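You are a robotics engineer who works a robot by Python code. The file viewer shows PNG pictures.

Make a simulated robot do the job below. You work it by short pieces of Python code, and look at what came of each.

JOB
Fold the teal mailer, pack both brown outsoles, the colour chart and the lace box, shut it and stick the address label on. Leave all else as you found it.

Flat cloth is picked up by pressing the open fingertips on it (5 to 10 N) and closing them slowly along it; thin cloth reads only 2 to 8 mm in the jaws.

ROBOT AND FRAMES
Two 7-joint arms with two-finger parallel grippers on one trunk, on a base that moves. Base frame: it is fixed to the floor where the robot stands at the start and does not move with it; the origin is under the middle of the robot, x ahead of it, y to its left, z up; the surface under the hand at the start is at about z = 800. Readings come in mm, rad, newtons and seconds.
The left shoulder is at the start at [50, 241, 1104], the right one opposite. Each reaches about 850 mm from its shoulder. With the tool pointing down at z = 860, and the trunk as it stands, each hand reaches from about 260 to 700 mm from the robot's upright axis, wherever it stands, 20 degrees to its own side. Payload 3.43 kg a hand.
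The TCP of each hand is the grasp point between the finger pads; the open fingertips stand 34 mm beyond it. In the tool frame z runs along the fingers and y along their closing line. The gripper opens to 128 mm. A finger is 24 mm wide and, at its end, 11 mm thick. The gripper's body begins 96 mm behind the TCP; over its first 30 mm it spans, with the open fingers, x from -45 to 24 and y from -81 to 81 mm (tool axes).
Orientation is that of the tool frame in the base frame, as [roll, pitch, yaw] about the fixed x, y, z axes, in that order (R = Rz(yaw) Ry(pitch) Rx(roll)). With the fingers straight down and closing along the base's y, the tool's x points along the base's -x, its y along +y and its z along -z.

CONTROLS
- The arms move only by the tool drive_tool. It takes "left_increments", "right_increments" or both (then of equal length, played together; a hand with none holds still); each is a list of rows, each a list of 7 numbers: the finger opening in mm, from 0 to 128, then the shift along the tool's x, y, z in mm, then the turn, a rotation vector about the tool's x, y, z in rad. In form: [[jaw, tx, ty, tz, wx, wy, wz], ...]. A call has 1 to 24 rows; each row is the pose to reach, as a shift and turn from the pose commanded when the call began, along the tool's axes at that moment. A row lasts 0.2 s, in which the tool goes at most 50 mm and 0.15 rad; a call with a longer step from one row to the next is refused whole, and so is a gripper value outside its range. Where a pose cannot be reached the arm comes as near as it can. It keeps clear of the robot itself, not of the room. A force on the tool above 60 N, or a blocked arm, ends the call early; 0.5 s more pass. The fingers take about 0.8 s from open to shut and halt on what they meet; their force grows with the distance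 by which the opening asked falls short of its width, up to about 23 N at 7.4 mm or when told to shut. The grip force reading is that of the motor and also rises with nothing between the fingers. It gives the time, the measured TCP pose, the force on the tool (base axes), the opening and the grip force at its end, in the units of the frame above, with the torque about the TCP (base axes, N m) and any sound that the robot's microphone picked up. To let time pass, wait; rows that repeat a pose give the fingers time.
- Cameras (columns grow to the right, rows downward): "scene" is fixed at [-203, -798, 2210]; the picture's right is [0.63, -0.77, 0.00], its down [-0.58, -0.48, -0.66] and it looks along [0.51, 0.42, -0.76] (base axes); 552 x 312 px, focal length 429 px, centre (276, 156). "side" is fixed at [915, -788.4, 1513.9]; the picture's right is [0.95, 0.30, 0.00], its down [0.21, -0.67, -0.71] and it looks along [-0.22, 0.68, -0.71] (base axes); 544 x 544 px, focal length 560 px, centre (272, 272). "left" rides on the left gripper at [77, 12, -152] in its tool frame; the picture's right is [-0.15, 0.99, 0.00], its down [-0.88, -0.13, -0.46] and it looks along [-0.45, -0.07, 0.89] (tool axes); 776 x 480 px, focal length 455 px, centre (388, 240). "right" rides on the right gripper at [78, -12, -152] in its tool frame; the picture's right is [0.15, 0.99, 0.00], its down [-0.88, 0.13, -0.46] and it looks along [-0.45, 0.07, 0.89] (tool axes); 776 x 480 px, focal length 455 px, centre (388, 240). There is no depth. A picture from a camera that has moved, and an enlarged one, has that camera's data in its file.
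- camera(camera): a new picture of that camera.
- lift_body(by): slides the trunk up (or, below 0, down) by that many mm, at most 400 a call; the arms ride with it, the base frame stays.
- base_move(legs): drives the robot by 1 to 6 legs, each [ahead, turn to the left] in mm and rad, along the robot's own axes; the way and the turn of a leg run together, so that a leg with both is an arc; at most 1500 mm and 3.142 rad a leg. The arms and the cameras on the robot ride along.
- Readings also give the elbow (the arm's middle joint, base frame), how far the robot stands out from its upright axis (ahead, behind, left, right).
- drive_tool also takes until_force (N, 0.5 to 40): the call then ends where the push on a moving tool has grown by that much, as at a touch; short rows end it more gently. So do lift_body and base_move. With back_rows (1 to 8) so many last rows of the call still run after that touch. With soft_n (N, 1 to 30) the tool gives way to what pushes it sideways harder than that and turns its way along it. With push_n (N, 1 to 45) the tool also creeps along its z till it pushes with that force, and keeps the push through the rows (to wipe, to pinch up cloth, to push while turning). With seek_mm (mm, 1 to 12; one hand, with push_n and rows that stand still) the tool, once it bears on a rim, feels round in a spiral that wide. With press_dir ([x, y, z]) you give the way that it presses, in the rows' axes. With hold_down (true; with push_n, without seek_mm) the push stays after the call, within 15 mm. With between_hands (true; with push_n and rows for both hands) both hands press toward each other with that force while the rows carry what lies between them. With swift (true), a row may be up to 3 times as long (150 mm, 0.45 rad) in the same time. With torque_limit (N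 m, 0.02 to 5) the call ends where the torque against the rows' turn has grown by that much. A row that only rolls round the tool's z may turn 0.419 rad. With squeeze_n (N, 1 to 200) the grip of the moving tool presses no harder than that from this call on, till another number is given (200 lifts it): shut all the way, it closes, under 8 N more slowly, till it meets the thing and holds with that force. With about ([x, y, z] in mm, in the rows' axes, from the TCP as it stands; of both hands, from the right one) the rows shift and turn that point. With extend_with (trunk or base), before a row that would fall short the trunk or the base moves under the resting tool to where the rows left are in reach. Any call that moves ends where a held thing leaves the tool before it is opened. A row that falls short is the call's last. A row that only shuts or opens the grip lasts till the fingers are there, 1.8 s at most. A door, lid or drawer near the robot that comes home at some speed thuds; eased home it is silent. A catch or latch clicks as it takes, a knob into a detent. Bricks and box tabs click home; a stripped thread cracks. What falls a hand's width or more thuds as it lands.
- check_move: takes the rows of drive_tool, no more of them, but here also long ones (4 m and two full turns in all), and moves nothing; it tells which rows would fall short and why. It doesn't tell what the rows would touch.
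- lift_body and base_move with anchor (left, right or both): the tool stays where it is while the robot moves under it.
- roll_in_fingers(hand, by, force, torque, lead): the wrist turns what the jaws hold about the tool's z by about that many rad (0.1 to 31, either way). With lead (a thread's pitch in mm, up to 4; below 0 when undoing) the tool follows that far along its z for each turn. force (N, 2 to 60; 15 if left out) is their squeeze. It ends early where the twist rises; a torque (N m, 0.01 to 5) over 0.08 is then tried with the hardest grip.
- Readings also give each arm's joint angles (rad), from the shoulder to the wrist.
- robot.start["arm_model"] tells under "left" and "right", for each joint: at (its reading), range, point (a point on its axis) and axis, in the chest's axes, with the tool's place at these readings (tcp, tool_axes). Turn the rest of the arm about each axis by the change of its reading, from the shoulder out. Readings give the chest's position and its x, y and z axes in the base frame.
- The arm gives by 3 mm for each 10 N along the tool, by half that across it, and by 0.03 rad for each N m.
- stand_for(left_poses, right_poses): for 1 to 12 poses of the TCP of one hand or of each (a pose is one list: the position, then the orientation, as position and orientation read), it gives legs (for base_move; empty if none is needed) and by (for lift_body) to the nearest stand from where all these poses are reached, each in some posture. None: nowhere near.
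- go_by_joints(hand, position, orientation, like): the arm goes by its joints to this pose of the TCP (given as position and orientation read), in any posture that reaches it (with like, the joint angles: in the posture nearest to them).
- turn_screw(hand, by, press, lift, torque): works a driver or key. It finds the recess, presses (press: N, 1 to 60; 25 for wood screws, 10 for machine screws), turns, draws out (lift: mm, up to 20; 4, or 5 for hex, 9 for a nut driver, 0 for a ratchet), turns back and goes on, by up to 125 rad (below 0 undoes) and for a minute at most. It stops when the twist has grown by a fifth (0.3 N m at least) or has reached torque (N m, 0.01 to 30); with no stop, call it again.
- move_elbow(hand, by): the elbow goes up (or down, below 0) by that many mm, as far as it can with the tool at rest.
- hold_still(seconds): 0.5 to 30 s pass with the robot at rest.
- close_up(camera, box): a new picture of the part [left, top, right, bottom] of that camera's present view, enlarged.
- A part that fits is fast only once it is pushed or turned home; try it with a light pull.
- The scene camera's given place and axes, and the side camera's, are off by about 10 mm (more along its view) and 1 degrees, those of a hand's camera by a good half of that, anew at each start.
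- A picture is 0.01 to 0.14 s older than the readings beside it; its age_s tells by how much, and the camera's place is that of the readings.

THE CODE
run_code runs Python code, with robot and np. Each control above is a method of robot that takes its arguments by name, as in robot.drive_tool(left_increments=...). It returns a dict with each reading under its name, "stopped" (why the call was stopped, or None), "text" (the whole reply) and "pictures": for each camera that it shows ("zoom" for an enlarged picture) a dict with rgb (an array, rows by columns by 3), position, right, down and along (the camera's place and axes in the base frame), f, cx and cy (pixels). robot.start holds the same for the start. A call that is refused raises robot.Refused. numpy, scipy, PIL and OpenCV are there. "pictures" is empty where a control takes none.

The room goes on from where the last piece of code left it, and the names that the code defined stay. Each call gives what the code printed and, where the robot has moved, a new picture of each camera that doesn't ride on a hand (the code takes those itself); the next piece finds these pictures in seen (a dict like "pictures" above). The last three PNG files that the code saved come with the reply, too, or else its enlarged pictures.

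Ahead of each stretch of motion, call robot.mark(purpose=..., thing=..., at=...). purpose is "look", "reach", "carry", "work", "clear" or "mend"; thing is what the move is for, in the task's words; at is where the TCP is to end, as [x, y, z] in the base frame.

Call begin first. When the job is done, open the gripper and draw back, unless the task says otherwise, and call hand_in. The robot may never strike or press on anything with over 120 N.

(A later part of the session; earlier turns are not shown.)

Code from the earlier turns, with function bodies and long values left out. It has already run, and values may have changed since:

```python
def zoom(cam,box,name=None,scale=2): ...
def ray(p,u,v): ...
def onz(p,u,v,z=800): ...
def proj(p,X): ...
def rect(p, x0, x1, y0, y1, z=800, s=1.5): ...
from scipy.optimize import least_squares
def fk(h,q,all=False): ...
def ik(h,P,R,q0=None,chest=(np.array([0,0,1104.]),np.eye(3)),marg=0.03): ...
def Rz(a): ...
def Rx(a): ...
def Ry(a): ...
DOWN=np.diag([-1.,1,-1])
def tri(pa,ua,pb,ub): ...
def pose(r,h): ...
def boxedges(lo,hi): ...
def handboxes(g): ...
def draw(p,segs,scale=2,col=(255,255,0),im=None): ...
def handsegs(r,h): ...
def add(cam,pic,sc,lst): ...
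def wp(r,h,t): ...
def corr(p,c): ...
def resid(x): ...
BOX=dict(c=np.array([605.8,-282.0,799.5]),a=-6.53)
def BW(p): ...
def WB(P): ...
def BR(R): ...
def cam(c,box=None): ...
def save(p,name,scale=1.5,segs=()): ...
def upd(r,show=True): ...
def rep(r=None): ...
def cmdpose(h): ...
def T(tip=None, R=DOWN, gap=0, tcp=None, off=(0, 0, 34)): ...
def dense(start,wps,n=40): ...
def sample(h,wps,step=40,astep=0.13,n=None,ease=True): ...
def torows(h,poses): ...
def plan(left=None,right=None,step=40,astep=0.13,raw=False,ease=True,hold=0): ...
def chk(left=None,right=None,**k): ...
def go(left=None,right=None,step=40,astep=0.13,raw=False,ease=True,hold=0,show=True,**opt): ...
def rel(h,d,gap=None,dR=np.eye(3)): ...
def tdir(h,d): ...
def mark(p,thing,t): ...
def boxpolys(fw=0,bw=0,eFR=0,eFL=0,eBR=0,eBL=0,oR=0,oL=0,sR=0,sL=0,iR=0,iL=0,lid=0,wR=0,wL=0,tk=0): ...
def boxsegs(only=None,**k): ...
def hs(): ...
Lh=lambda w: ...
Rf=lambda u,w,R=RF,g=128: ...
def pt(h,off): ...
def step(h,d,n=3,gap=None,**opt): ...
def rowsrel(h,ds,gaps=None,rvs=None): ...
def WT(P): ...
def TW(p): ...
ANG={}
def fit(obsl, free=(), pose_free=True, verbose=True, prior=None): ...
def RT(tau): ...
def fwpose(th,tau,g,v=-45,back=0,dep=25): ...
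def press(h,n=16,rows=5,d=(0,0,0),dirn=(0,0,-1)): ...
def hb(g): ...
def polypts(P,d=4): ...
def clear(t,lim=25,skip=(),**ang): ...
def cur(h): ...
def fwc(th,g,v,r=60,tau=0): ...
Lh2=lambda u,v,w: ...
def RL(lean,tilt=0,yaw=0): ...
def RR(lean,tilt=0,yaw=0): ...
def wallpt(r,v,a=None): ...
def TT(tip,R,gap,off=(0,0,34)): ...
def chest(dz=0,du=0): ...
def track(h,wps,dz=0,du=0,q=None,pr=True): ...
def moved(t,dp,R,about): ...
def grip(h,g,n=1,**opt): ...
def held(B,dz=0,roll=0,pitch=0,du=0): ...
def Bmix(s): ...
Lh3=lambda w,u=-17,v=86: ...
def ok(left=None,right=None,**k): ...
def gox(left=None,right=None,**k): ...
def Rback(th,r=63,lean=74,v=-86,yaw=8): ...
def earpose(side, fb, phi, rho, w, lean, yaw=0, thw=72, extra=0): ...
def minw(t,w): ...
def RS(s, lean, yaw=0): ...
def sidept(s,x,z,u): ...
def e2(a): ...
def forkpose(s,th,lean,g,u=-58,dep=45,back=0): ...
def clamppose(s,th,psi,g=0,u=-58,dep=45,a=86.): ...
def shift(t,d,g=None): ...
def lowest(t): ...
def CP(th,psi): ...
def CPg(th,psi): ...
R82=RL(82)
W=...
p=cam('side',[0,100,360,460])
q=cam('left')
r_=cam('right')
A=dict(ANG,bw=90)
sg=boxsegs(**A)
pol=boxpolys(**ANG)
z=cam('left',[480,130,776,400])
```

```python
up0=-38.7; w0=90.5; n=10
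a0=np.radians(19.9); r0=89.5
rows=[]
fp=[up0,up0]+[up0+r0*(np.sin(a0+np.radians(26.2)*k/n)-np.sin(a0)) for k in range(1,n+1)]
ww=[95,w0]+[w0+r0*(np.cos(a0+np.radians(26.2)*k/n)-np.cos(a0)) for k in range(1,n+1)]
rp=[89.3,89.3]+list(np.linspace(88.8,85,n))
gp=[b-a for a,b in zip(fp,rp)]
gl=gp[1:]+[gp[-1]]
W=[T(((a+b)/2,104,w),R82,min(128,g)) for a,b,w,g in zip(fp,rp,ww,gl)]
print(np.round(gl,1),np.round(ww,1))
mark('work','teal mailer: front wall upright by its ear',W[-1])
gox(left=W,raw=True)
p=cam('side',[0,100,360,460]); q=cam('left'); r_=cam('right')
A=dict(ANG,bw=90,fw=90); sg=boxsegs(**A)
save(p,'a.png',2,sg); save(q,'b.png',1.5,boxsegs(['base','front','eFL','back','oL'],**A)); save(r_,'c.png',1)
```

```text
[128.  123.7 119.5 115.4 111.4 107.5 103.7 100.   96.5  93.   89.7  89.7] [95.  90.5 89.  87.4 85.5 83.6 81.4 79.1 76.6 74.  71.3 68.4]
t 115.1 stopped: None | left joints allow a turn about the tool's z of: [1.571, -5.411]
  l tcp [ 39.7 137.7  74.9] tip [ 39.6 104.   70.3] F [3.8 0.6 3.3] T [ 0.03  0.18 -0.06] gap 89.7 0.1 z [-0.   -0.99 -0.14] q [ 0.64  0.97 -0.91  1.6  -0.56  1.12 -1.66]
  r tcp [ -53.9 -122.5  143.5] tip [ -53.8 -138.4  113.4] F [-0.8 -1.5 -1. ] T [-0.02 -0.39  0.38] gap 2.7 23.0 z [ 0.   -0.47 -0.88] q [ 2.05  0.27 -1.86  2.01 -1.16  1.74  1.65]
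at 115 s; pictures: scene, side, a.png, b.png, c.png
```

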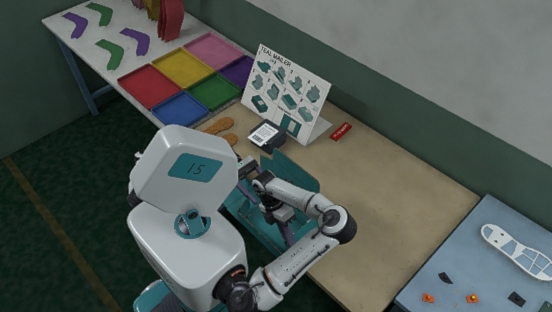

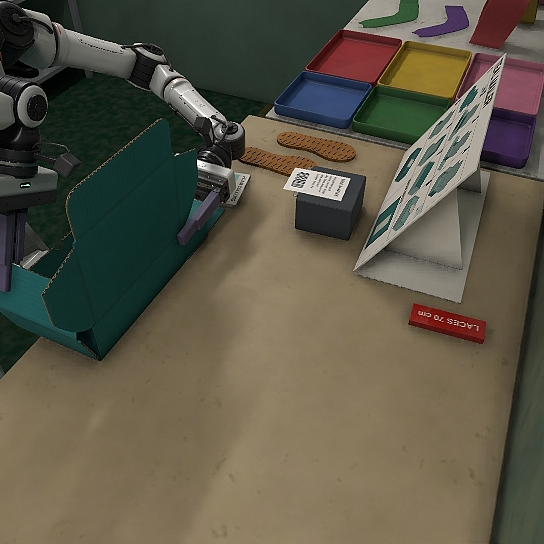

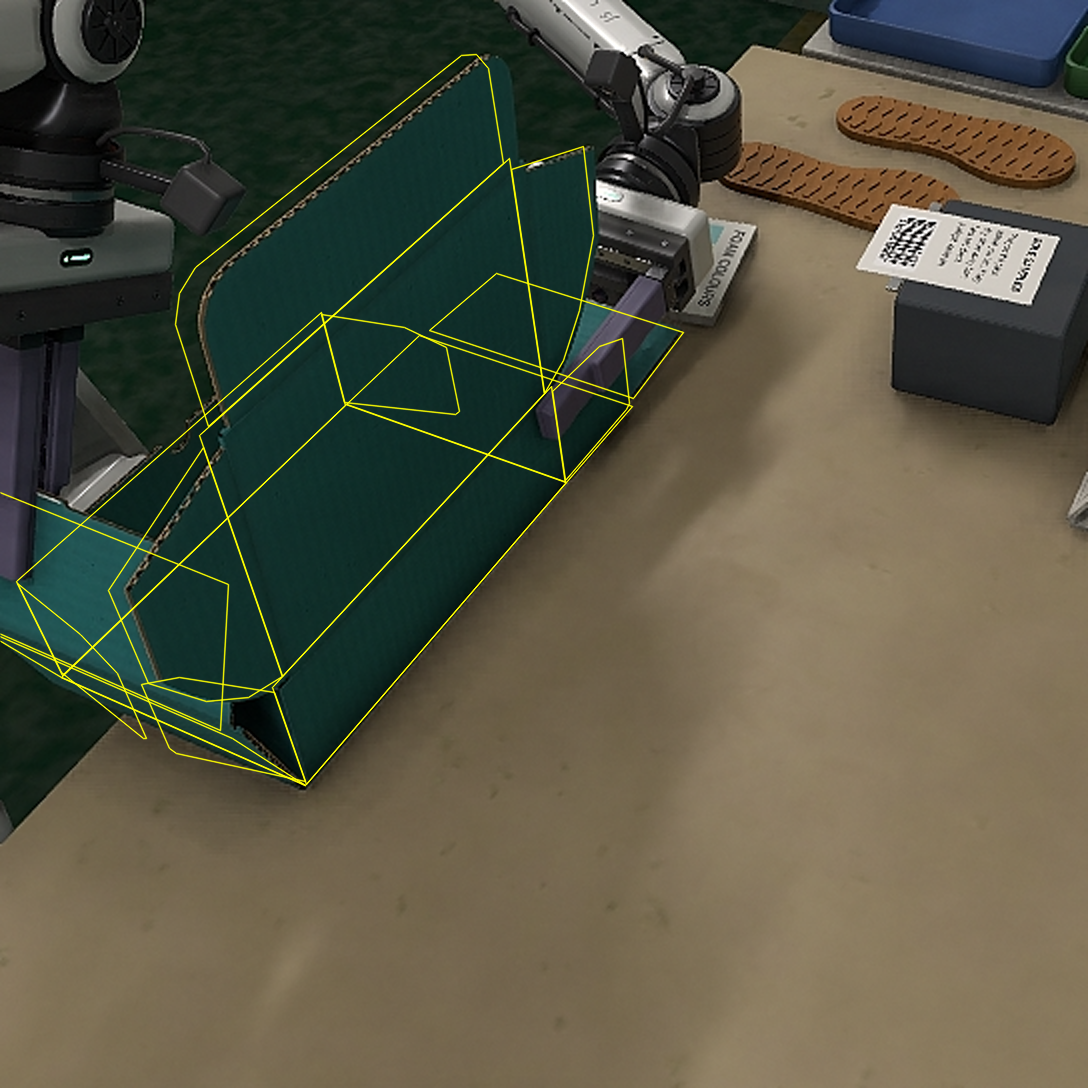

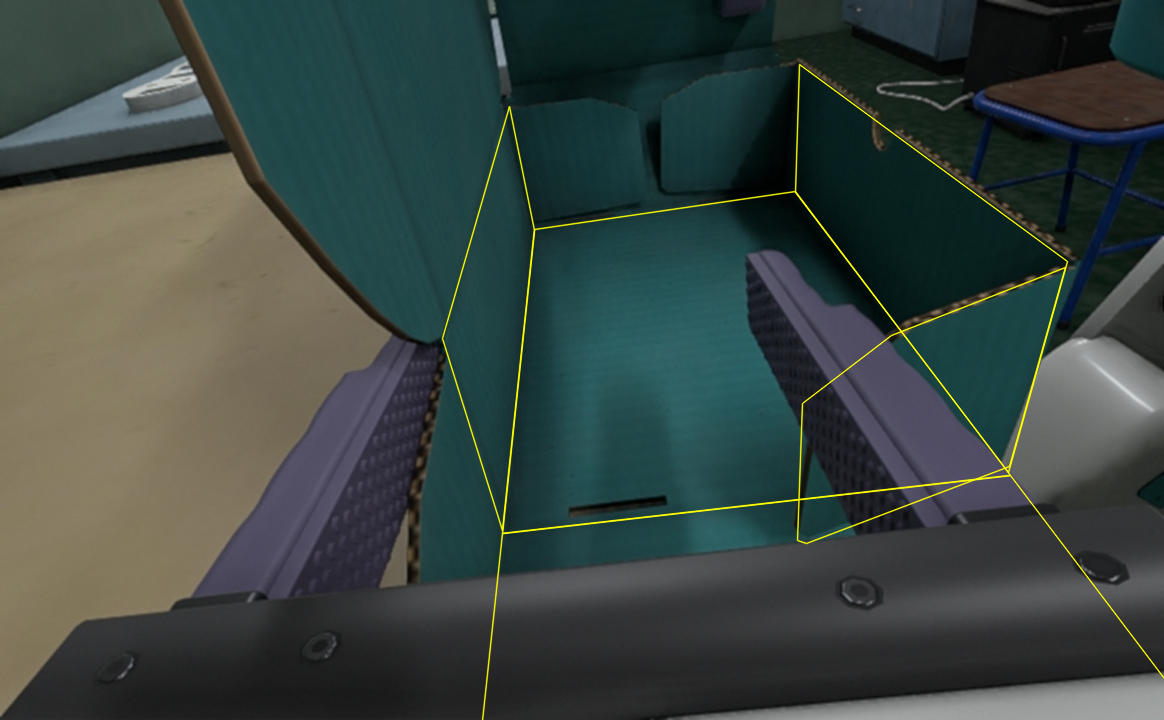

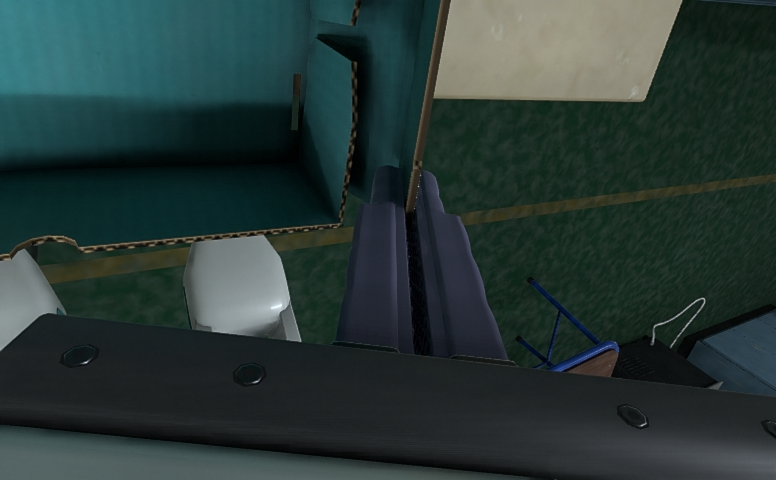

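```python
ANG.update(fw=88,bw=88)
mark('work','teal mailer: hold it down',cur('left'))
press('left',13,rows=4)
p=cam('side',[0,100,360,460]); q=cam('left'); r_=cam('right')
A=dict(ANG,bw=90,fw=90); sg=boxsegs(**A)
save(p,'a.png',2); save(q,'b.png',1.5,boxsegs(['base','front','eFL','back','oL'],**A)); save(r_,'c.png',1.5)
```

```text
t 116.1 stopped: None | left joints allow a turn about the tool's z of: [1.571, -5.411]
  l tcp [ 41.1 139.2  67.2] tip [ 41.  105.5  62.7] F [4.6 1.1 6.9] T [ 0.07  0.35 -0.08] gap 89.6 0.0 z [-0.01 -0.99 -0.13] q [ 0.63  0.96 -0.91  1.58 -0.56  1.12 -1.68]
  r tcp [ -54.2 -122.4  143.5] tip [ -54.1 -138.3  113.4] F [-1.7 -1.1 -0.5] T [-0.04 -0.3   0.52] gap 2.7 23.0 z [ 0.01 -0.47 -0.88] q [ 2.05  0.27 -1.86  2.01 -1.16  1.74  1.65]
at 116 s; pictures: scene, side, a.png, b.png, c.png
```

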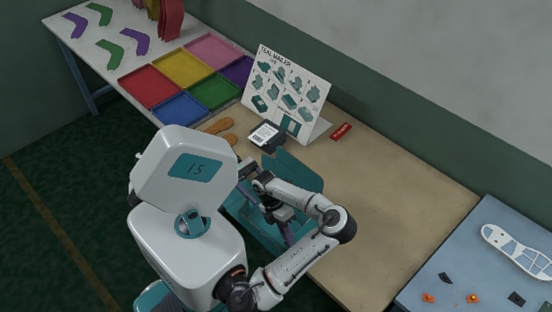

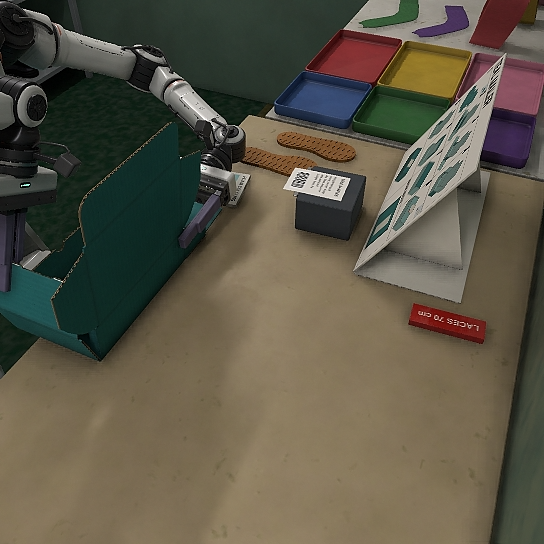

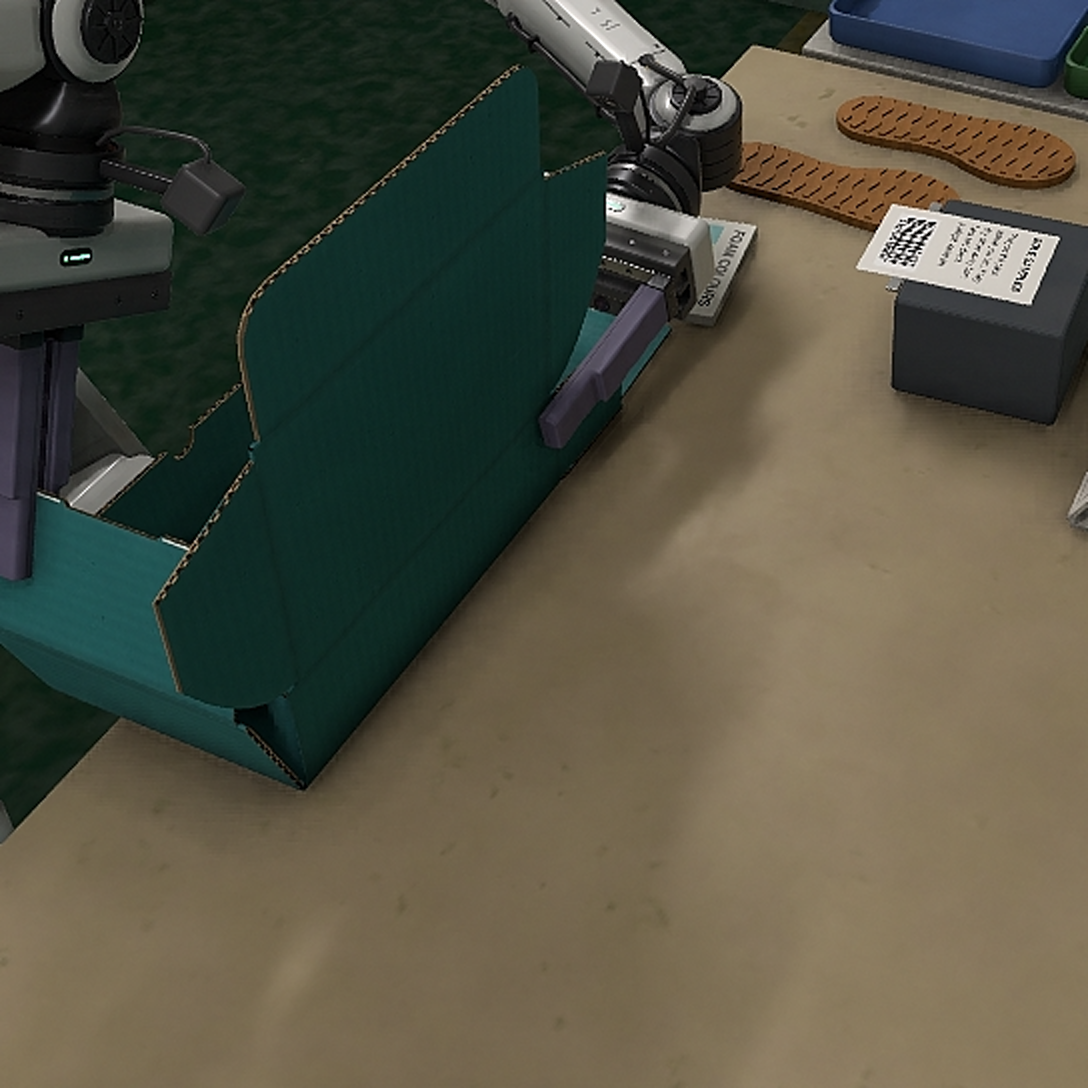

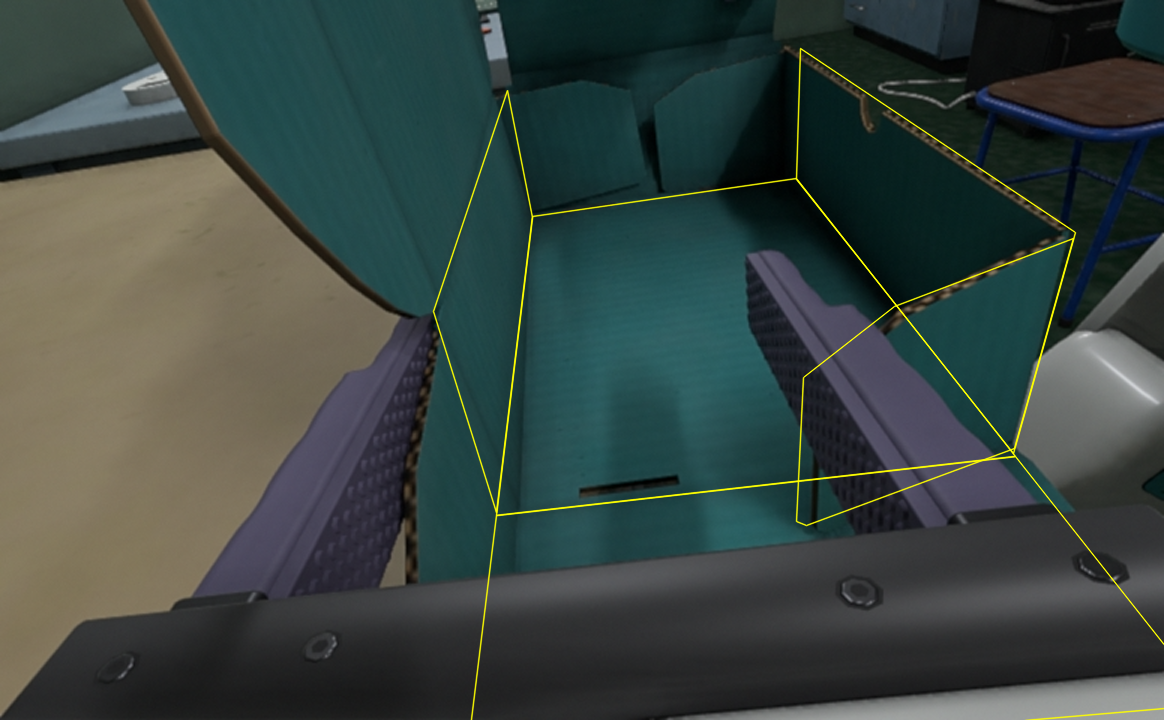

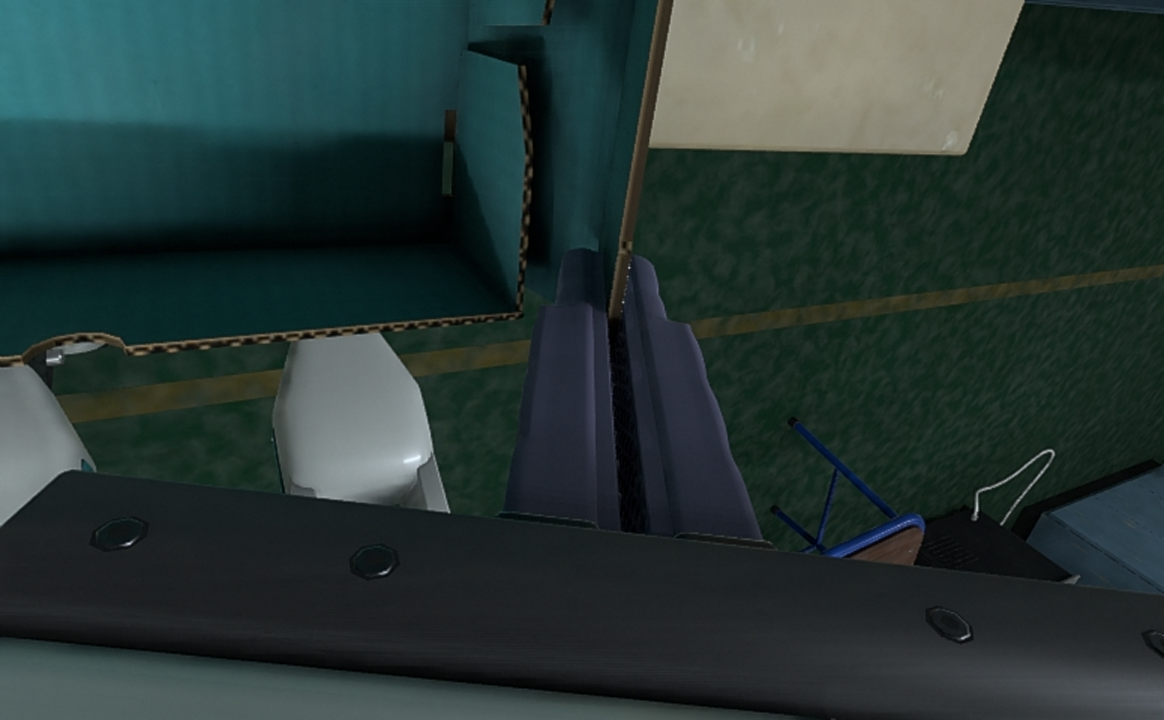

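```python
z1=cam('left',[310,0,570,160]); z2=cam('left',[500,110,776,400]); z3=cam('left',[220,160,500,400])
def sv(z,n,sc=1.5,g=1.7,segs=()):
    zz=dict(z); zz['rgb']=(255*(z['rgb']/255.)**(1/g)).astype(np.uint8); save(zz,n,sc,segs)
sv(z1,'a.png'); sv(z2,'b.png'); sv(z3,'c.png')
print(z1['rgb'].shape,z2['rgb'].shape,z3['rgb'].shape)
```

```text
(480, 776, 3) (480, 776, 3) (480, 776, 3)
at 116 s; pictures: a.png, b.png, c.png
```

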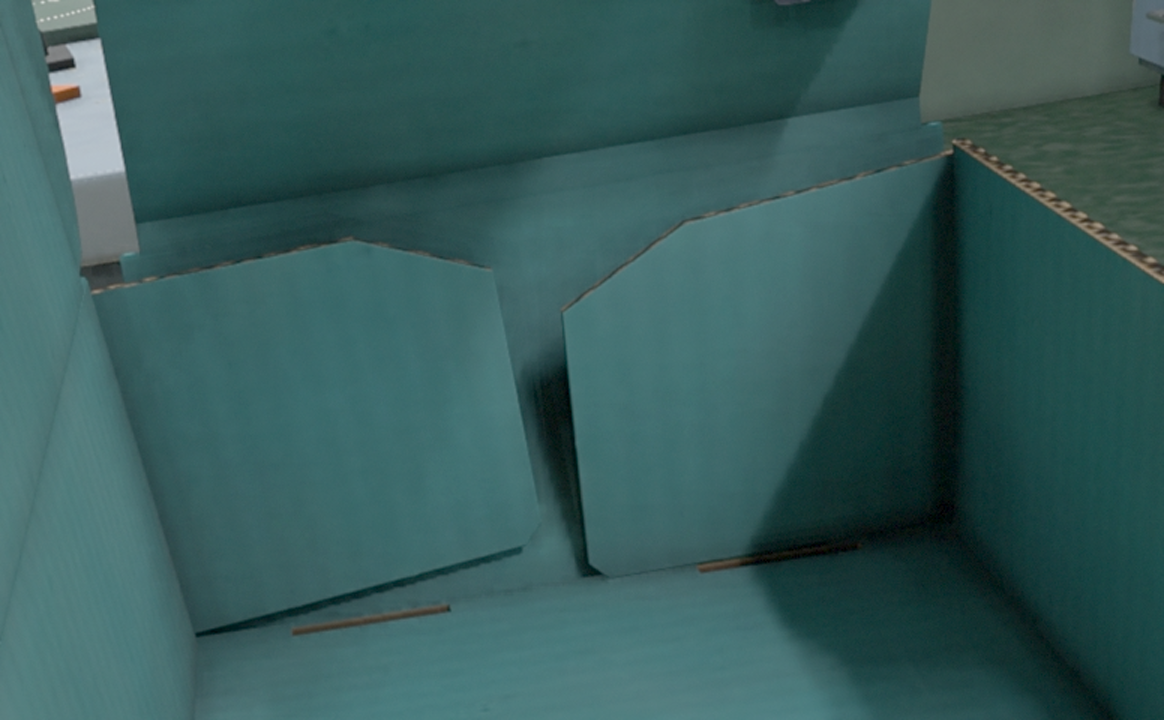

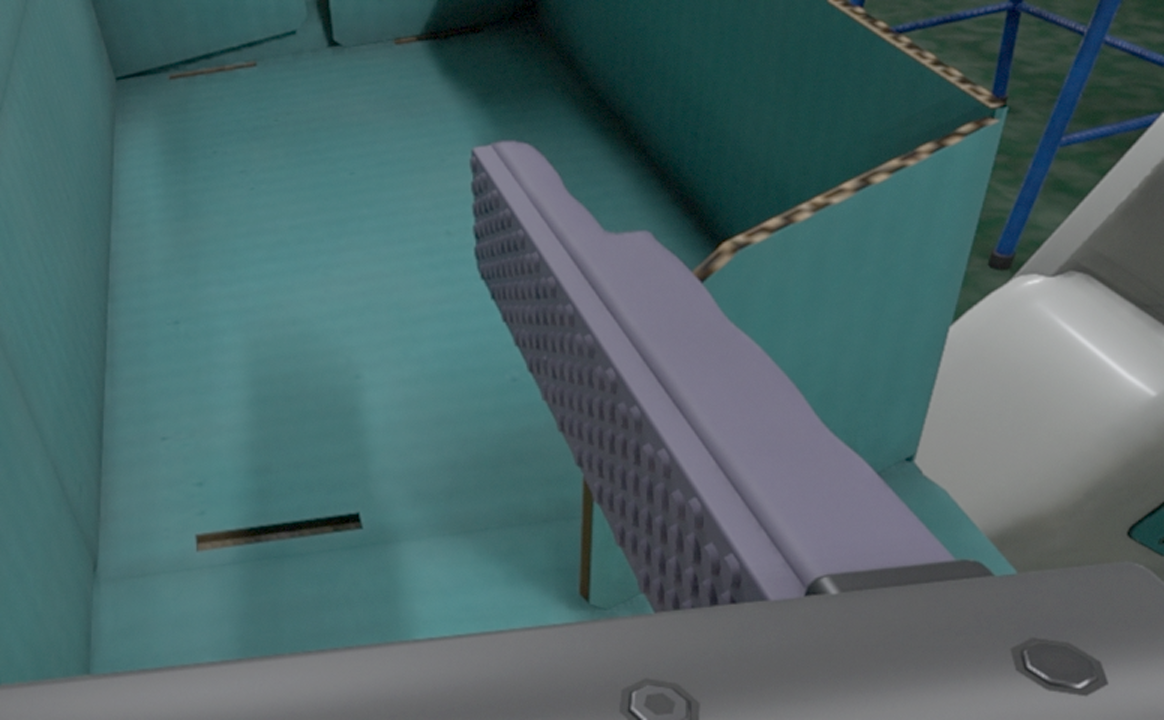

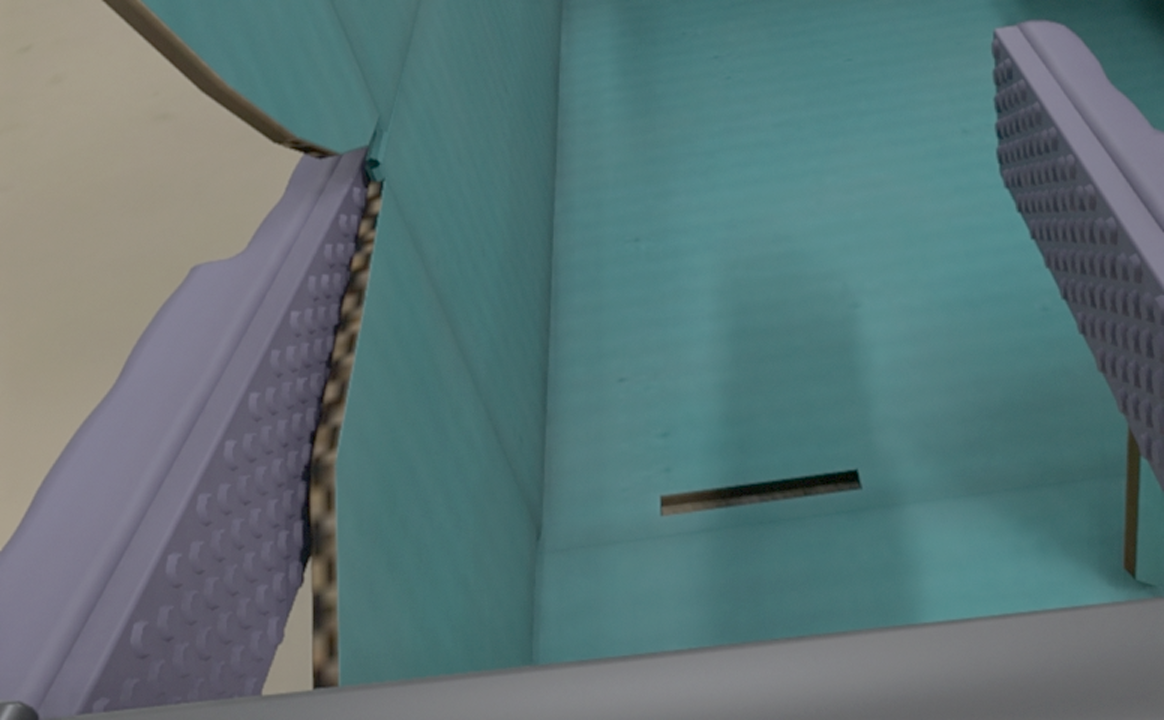

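```python
def fit6(obsl,free=(),apply=True,show=False):
    x0=np.r_[BOX['c'][:2],BOX['a'],0,0,0,[ANG.get(k,0) for k in free]]
    def f(x):
        A=dict(ANG); A.update(dict(zip(free,x[6:]))); pol=boxpolys(**A); out=[]
        for pic,sc,L in obsl:
            for uv,pn,i in L:
                pb=pol[pn][i] if isinstance(i,int) else pol[pn][i[0]]*(1-i[2])+pol[pn][i[1]]*i[2]
                X=np.r_[x[:2],800+x[3]]+Rz(x[2])@Rx(x[4])@Ry(x[5])@pb
                out+=list((proj(pic,X)-np.array(uv)/sc)*((X-pic['position'])@pic['along'])/pic['f'])
        out+=list((x[:3]-x0[:3])*0.003)+list(x[3:6]*0.2)+list((x[6:]-x0[6:])*0.003)
        return np.array(out)
    s=least_squares(f,x0)
    if apply: BOX['c']=np.r_[s.x[:2],800]; BOX['a']=s.x[2]; ANG.update(dict(zip(free,s.x[6:])))
    print('box',s.x[:2].round(1),'yaw',s.x[2].round(2),'table',WT(np.r_[s.x[:2],800]).round(1),'dz,roll,pitch',s.x[3:6].round(1),dict(zip(free,s.x[6:].round(1).tolist())),'res',np.abs(s.fun).max().round(1),np.sqrt(np.mean(s.fun**2)).round(2))
    if show:
        k=0
        for pic,sc,L in obsl:
            for uv,pn,i in L: print(pic['cam'],pn,i,s.fun[k:k+2].round(1)); k+=2
fit6([(z1,1.5,[((955,143),'front',1),((684,222),'eFR',4),((564,311),'eFR',3),((588,562),'eFR',2),((605,577),'eFR',1),((950,153),'eFR',5),((351,239),'eBR',4),((490,268),'eBR',3),((540,524),'eBR',2),((521,549),'eBR',1),((92,293),'eBR',5),((196,634),'eBR',0),((85,280),'back',1),((122,257),'oR',2),((942,124),'oR',1),((137,222),'iR',3),((919,97),'iR',0),((196,640),'base',1),((955,527),'base',0)]),
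 (z2,1.5,[((1000,103),'front',2),((992,120),'eFL',5),((727,246),'eFL',4),((585,597),'eFL',2),((912,460),'base',3),((96,582),'base',2)]),
 (z3,1.5,[((375,170),'back',2)]),
 (p,2,[((256,447),'tuck',0),((156,603),'wR',4),((303,790),'base',1),((608,155),'wL',4)]),
 (r_,1.5,[((517,315),'front',1),((523,67),'eFR',3),((469,46),'eFR',2),((455,246),'base',0)])],free=['fw','bw','eFR','eBR','eFL','oR','sR','lid'],show=True)
rep()
```

```text
box [ 440.9 -238.1] yaw -6.78 table [-168.8   24.9    0. ] dz,roll,pitch [-1.3 -0.7 -0.1] {'fw': 92.5, 'bw': 85.7, 'eFR': 87.9, 'eBR': 84.8, 'eFL': 71.4, 'oR': 72.2, 'sR': -45.9, 'lid': -2.1} res 2.4 1.03
left front 1 [ 0.9 -0.2]
left eFR 4 [0.6 0.7]
left eFR 3 [0.9 1.1]
left eFR 2 [2.4 0.8]
left eFR 1 [ 2.3 -0.1]
left eFR 5 [ 1.9 -0.3]
left eBR 4 [0.2 1.3]
left eBR 3 [-0.5  1.6]
left eBR 2 [-1.7  0.7]
left eBR 1 [-0.3 -0.9]
left eBR 5 [-0.7  0.4]
left eBR 0 [-2.2 -0. ]
left back 1 [-0.5 -1.2]
left oR 2 [-0.2 -1.4]
left oR 1 [-0.5 -1.8]
left iR 3 [-0.1  0.3]
left iR 0 [-1.2 -0.4]
left base 1 [-1.5  0.5]
left base 0 [ 1.9 -1.1]
left front 2 [-0.2  1.3]
left eFL 5 [0.7 0.2]
left eFL 4 [-0.3  0.6]
left eFL 2 [-0.1  0.1]
left base 3 [1.6 1. ]
left base 2 [-2.  -0.9]
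left back 2 [-0.7 -1.6]
side tuck 0 [ 1.1 -1.3]
side wR 4 [-0.   1.7]
side base 1 [ 1.6 -0.1]
side wL 4 [-1.9  1.4]
right front 1 [ 1.2 -1.1]
right eFR 3 [ 0.5 -0.1]
right eFR 2 [0.6 2.2]
right base 0 [ 0.5 -0.8]
t 116.1 stopped: None | left joints allow a turn about the tool's z of: [1.571, -5.411]
  l tcp [ 46.6 142.6  67.2] tip [ 45.4 108.9  62.7] F [4.6 1.  6.9] T [ 0.08  0.35 -0.08] gap 89.6 0.0 z [-0.04 -0.99 -0.13] q [ 0.63  0.96 -0.91  1.58 -0.56  1.12 -1.68]
  r tcp [ -56.7 -116.   143.5] tip [ -57.  -131.9  113.4] F [-1.7 -1.  -0.5] T [-0.05 -0.3   0.52] gap 2.7 23.0 z [-0.01 -0.47 -0.88] q [ 2.05  0.27 -1.86  2.01 -1.16  1.74  1.65]
at 116 s; pictures: none, as the robot has not moved
```

```python
ANG.update(sR=5,lid=0,oR=69)
BOX['c']=np.array([441.3,-236.0,800]); BOX['a']=-7.0
upd(robot.camera(camera='left'))
upd(robot.hold_still(seconds=0.6))
z2=cam('left',[500,110,776,400]); sv(z2,'b.png')
```

```text
t None stopped: None | taken
  l tcp [ 45.9 140.6  67.2] tip [ 44.9 107.   62.7] F [4.6 1.  6.9] T [ 0.08  0.35 -0.08] gap 89.6 0.0 z [-0.03 -0.99 -0.13] q [ 0.63  0.96 -0.91  1.58 -0.56  1.12 -1.68]
  r tcp [ -56.4 -118.4  143.5] tip [ -56.6 -134.3  113.4] F [-1.7 -1.  -0.5] T [-0.04 -0.3   0.52] gap 2.7 23.0 z [-0.01 -0.47 -0.88] q [ 2.05  0.27 -1.86  2.01 -1.16  1.74  1.65]
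t 116.7 stopped: None | 
  l tcp [ 46.  141.9  65.4] tip [ 45.  108.2  60.9] F [ 4.1  1.7 10.5] T [ 0.15  0.55 -0.13] gap 89.8 0.2 z [-0.03 -0.99 -0.13] q [ 0.63  0.96 -0.91  1.57 -0.56  1.13 -1.67]
  r tcp [ -56.4 -118.5  143.5] tip [ -56.6 -134.4  113.4] F [-2.4 -0.6 -0.5] T [-0.06 -0.28  0.53] gap 2.7 23.0 z [-0.01 -0.47 -0.88] q [ 2.05  0.27 -1.86  2.01 -1.16  1.74  1.65]
at 117 s; pictures: scene, side, b.png
```

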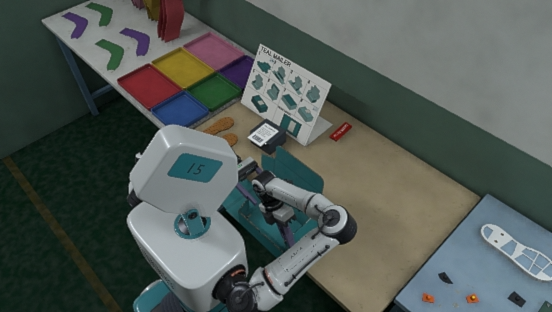

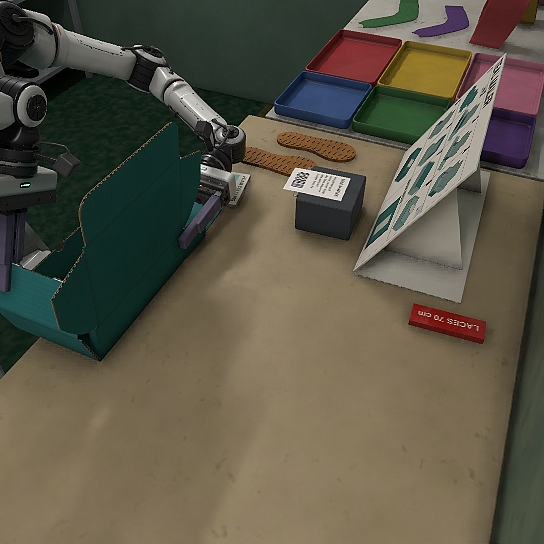

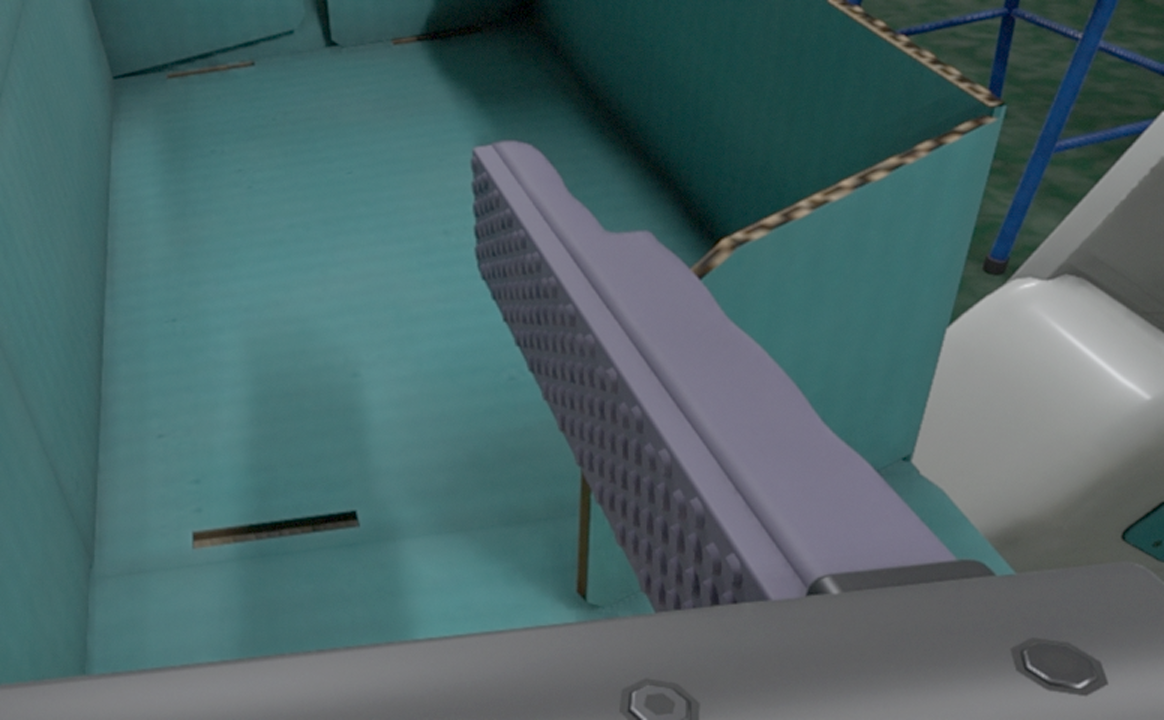

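```python
def RST(s,lean,tilt=10): return Rx(-s*lean)@Ry(-tilt)@Rz(180)@DOWN
def tipc(s,x,z,lean,g,u=3,tilt=10): return T(sidept(s,x,z,u),RST(s,lean,tilt),g)
def two(s,L,lean,g,u=3,tilt=10): return T(sidept(s,L[0],L[1],u),RST(s,lean,tilt),g,off=(0,-s*g/2,34))
def rollpath(s,ths,Lx=-3,u=3,tilt=10,pr=True):
    out=[]
    for th in ths:
        H=np.array([np.interp(th,[150,200,270],[0,3.5,6.5]),np.interp(th,[150,200,270],[87.5,86,82])])
        d=np.interp(th,[137,200,270],[48,45,43]); U=H+d*e2(th)+3*e2(th-90)*np.interp(th,[220,270],[1,.5])
        lam=np.interp(th,[137,218],[55,0]); g=(U[0]-Lx)/np.cos(np.radians(lam)); Lz=U[1]-g*np.sin(np.radians(lam))
        if pr: print(round(th),'U',U.round(1),'lam',round(lam,1),'g',round(g,1),'Lz',round(Lz,1))
        out.append(two(s,(Lx,Lz),lam,g,u,tilt))
    return out
RP=rollpath(-1,np.linspace(137,270,14))
A1=[tipc(-1,-42,106,-11,6,-56,0),tipc(-1,-58,150,14,56,-45,3),tipc(-1,-88,142,38,66,-22,7),two(-1,(-116,72),55,64)]
for t in A1: print(clear(t,14,oR=52,sR=0,iR=45),lowest(t))
for t in RP[::3]+RP[-1:]: print(clear(t,30,skip=('oR','iR','eFR','eBR'),oR=90))
chk(right=A1+RP[::3]+RP[-1:])
track('right',A1+RP[::3]+RP[-1:])
```

```text
137 U [ 33.1 122.4] lam 55.0 g 62.9 Lz 70.9
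147 U [ 38.3 115.7] lam 48.1 g 61.8 Lz 69.8
157 U [ 42.8 108.1] lam 41.1 g 60.8 Lz 68.1
168 U [46.1 99.8] lam 34.2 g 59.3 Lz 66.5
178 U [47.9 91.3] lam 27.2 g 57.2 Lz 65.2
188 U [48.2 82.9] lam 20.3 g 54.6 Lz 64.0
198 U [47.1 74.7] lam 13.3 g 51.5 Lz 62.8
209 U [44.6 66.7] lam 6.4 g 47.9 Lz 61.4
219 U [40.8 59.4] lam 0.0 g 43.8 Lz 59.4
229 U [35.7 52.8] lam 0.0 g 38.7 Lz 52.8
239 U [29.7 47.3] lam 0.0 g 32.7 Lz 47.3
250 U [22.8 43.1] lam 0.0 g 25.8 Lz 43.1
260 U [15.5 40.3] lam 0.0 g 18.5 Lz 40.3
270 U [ 8. 39.] lam 0.0 g 11.0 Lz 39.0
[(-5.4, 'iR', 'f1'), (3.0, 'iR', 'r1'), (9.4, 'iR', 'f2'), (12.2, 'iR', 'r2')] {}
[] {}
[] {}
[] {}
[]
[]
[]
[]
[]
[]
23 rows: every row is in reach
   r err 0.0 q [ 2.05  0.67 -1.82  2.23 -1.25  1.59  1.5 ] elbow [-267. -383.  417.]
   r err 0.0 q [ 2.08  1.17 -1.71  2.29 -1.15  1.44  1.16] elbow [-370. -484.  369.]
   r err 0.0 q [ 1.98  1.57 -1.8   2.21 -1.01  1.21  0.66] elbow [-473. -518.  308.]
   r err 0.0 q [ 1.85  1.64 -2.01  2.04 -0.73  0.96  0.16] elbow [-494. -519.  294.]
   r err 0.0 q [ 1.83  1.39 -2.06  2.24 -0.91  0.6   0.48] elbow [-422. -510.  313.]
   r err 0.0 q [ 2.04  1.15 -2.1   2.31 -1.37  0.77  1.12] elbow [-362. -482.  359.]
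   r err 0.0 q [ 2.14  0.78 -2.1   2.27 -1.48  0.98  1.45] elbow [-294. -412.  420.]
   r err 0.0 q [ 2.14  0.54 -2.12  2.2  -1.47  1.11  1.56] elbow [-260. -352.  444.]
   r err 0.0 q [ 2.13  0.57 -2.15  2.22 -1.52  1.09  1.56] elbow [-261. -359.  437.]
   r err 0.0 q [ 2.13  0.58 -2.16  2.23 -1.53  1.09  1.56] elbow [-262. -362.  436.]
at 117 s; pictures: scene, side
```

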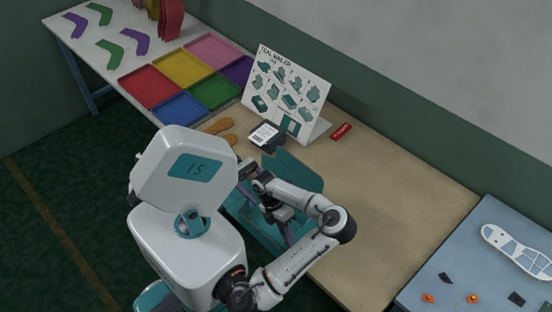

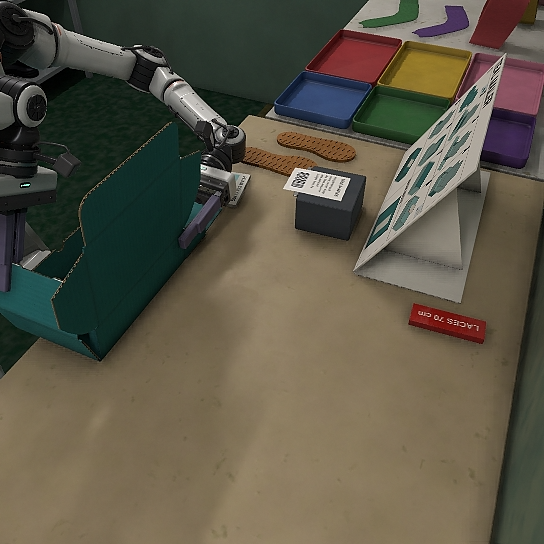

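```python
A1[0]=tipc(-1,-40,112,-11,48,-56,0)
mark('reach','teal mailer: right side wall, from outside',A1[-1])
gox(right=A1,step=32,astep=0.14)
p=cam('side',[0,100,360,460]); q=cam('left'); r_=cam('right')
A=dict(ANG,oR=50,sR=0,iR=45)
sv(p,'a.png',2,1.3,boxsegs(['base','oR','iR','back','wR','tuck'],**A)); sv(q,'b.png',1.5,1.5); sv(r_,'c.png',1.5,1.3)
```

```text
t 120.6 stopped: None | right joints allow a turn about the tool's z of: [2.793, -3.142]
  l tcp [ 46.  141.3  65.8] tip [ 44.9 107.6  61.3] F [ 2.9  0.9 12.7] T [ 0.14  0.62 -0.05] gap 90.2 0.2 z [-0.03 -0.99 -0.13] q [ 0.63  0.96 -0.92  1.57 -0.56  1.13 -1.67]
  r tcp [  -6.7 -253.1  116.5] tip [  -0.6 -225.7   97.3] F [ 0.3 -0.3  0.4] T [ 0.   -0.04  0.01] gap 64.1 0.1 z [ 0.18  0.81 -0.56] q [ 1.73  1.66 -1.9   2.06 -0.73  0.95  0.17]
at 121 s; pictures: scene, side, a.png, b.png, c.png
```

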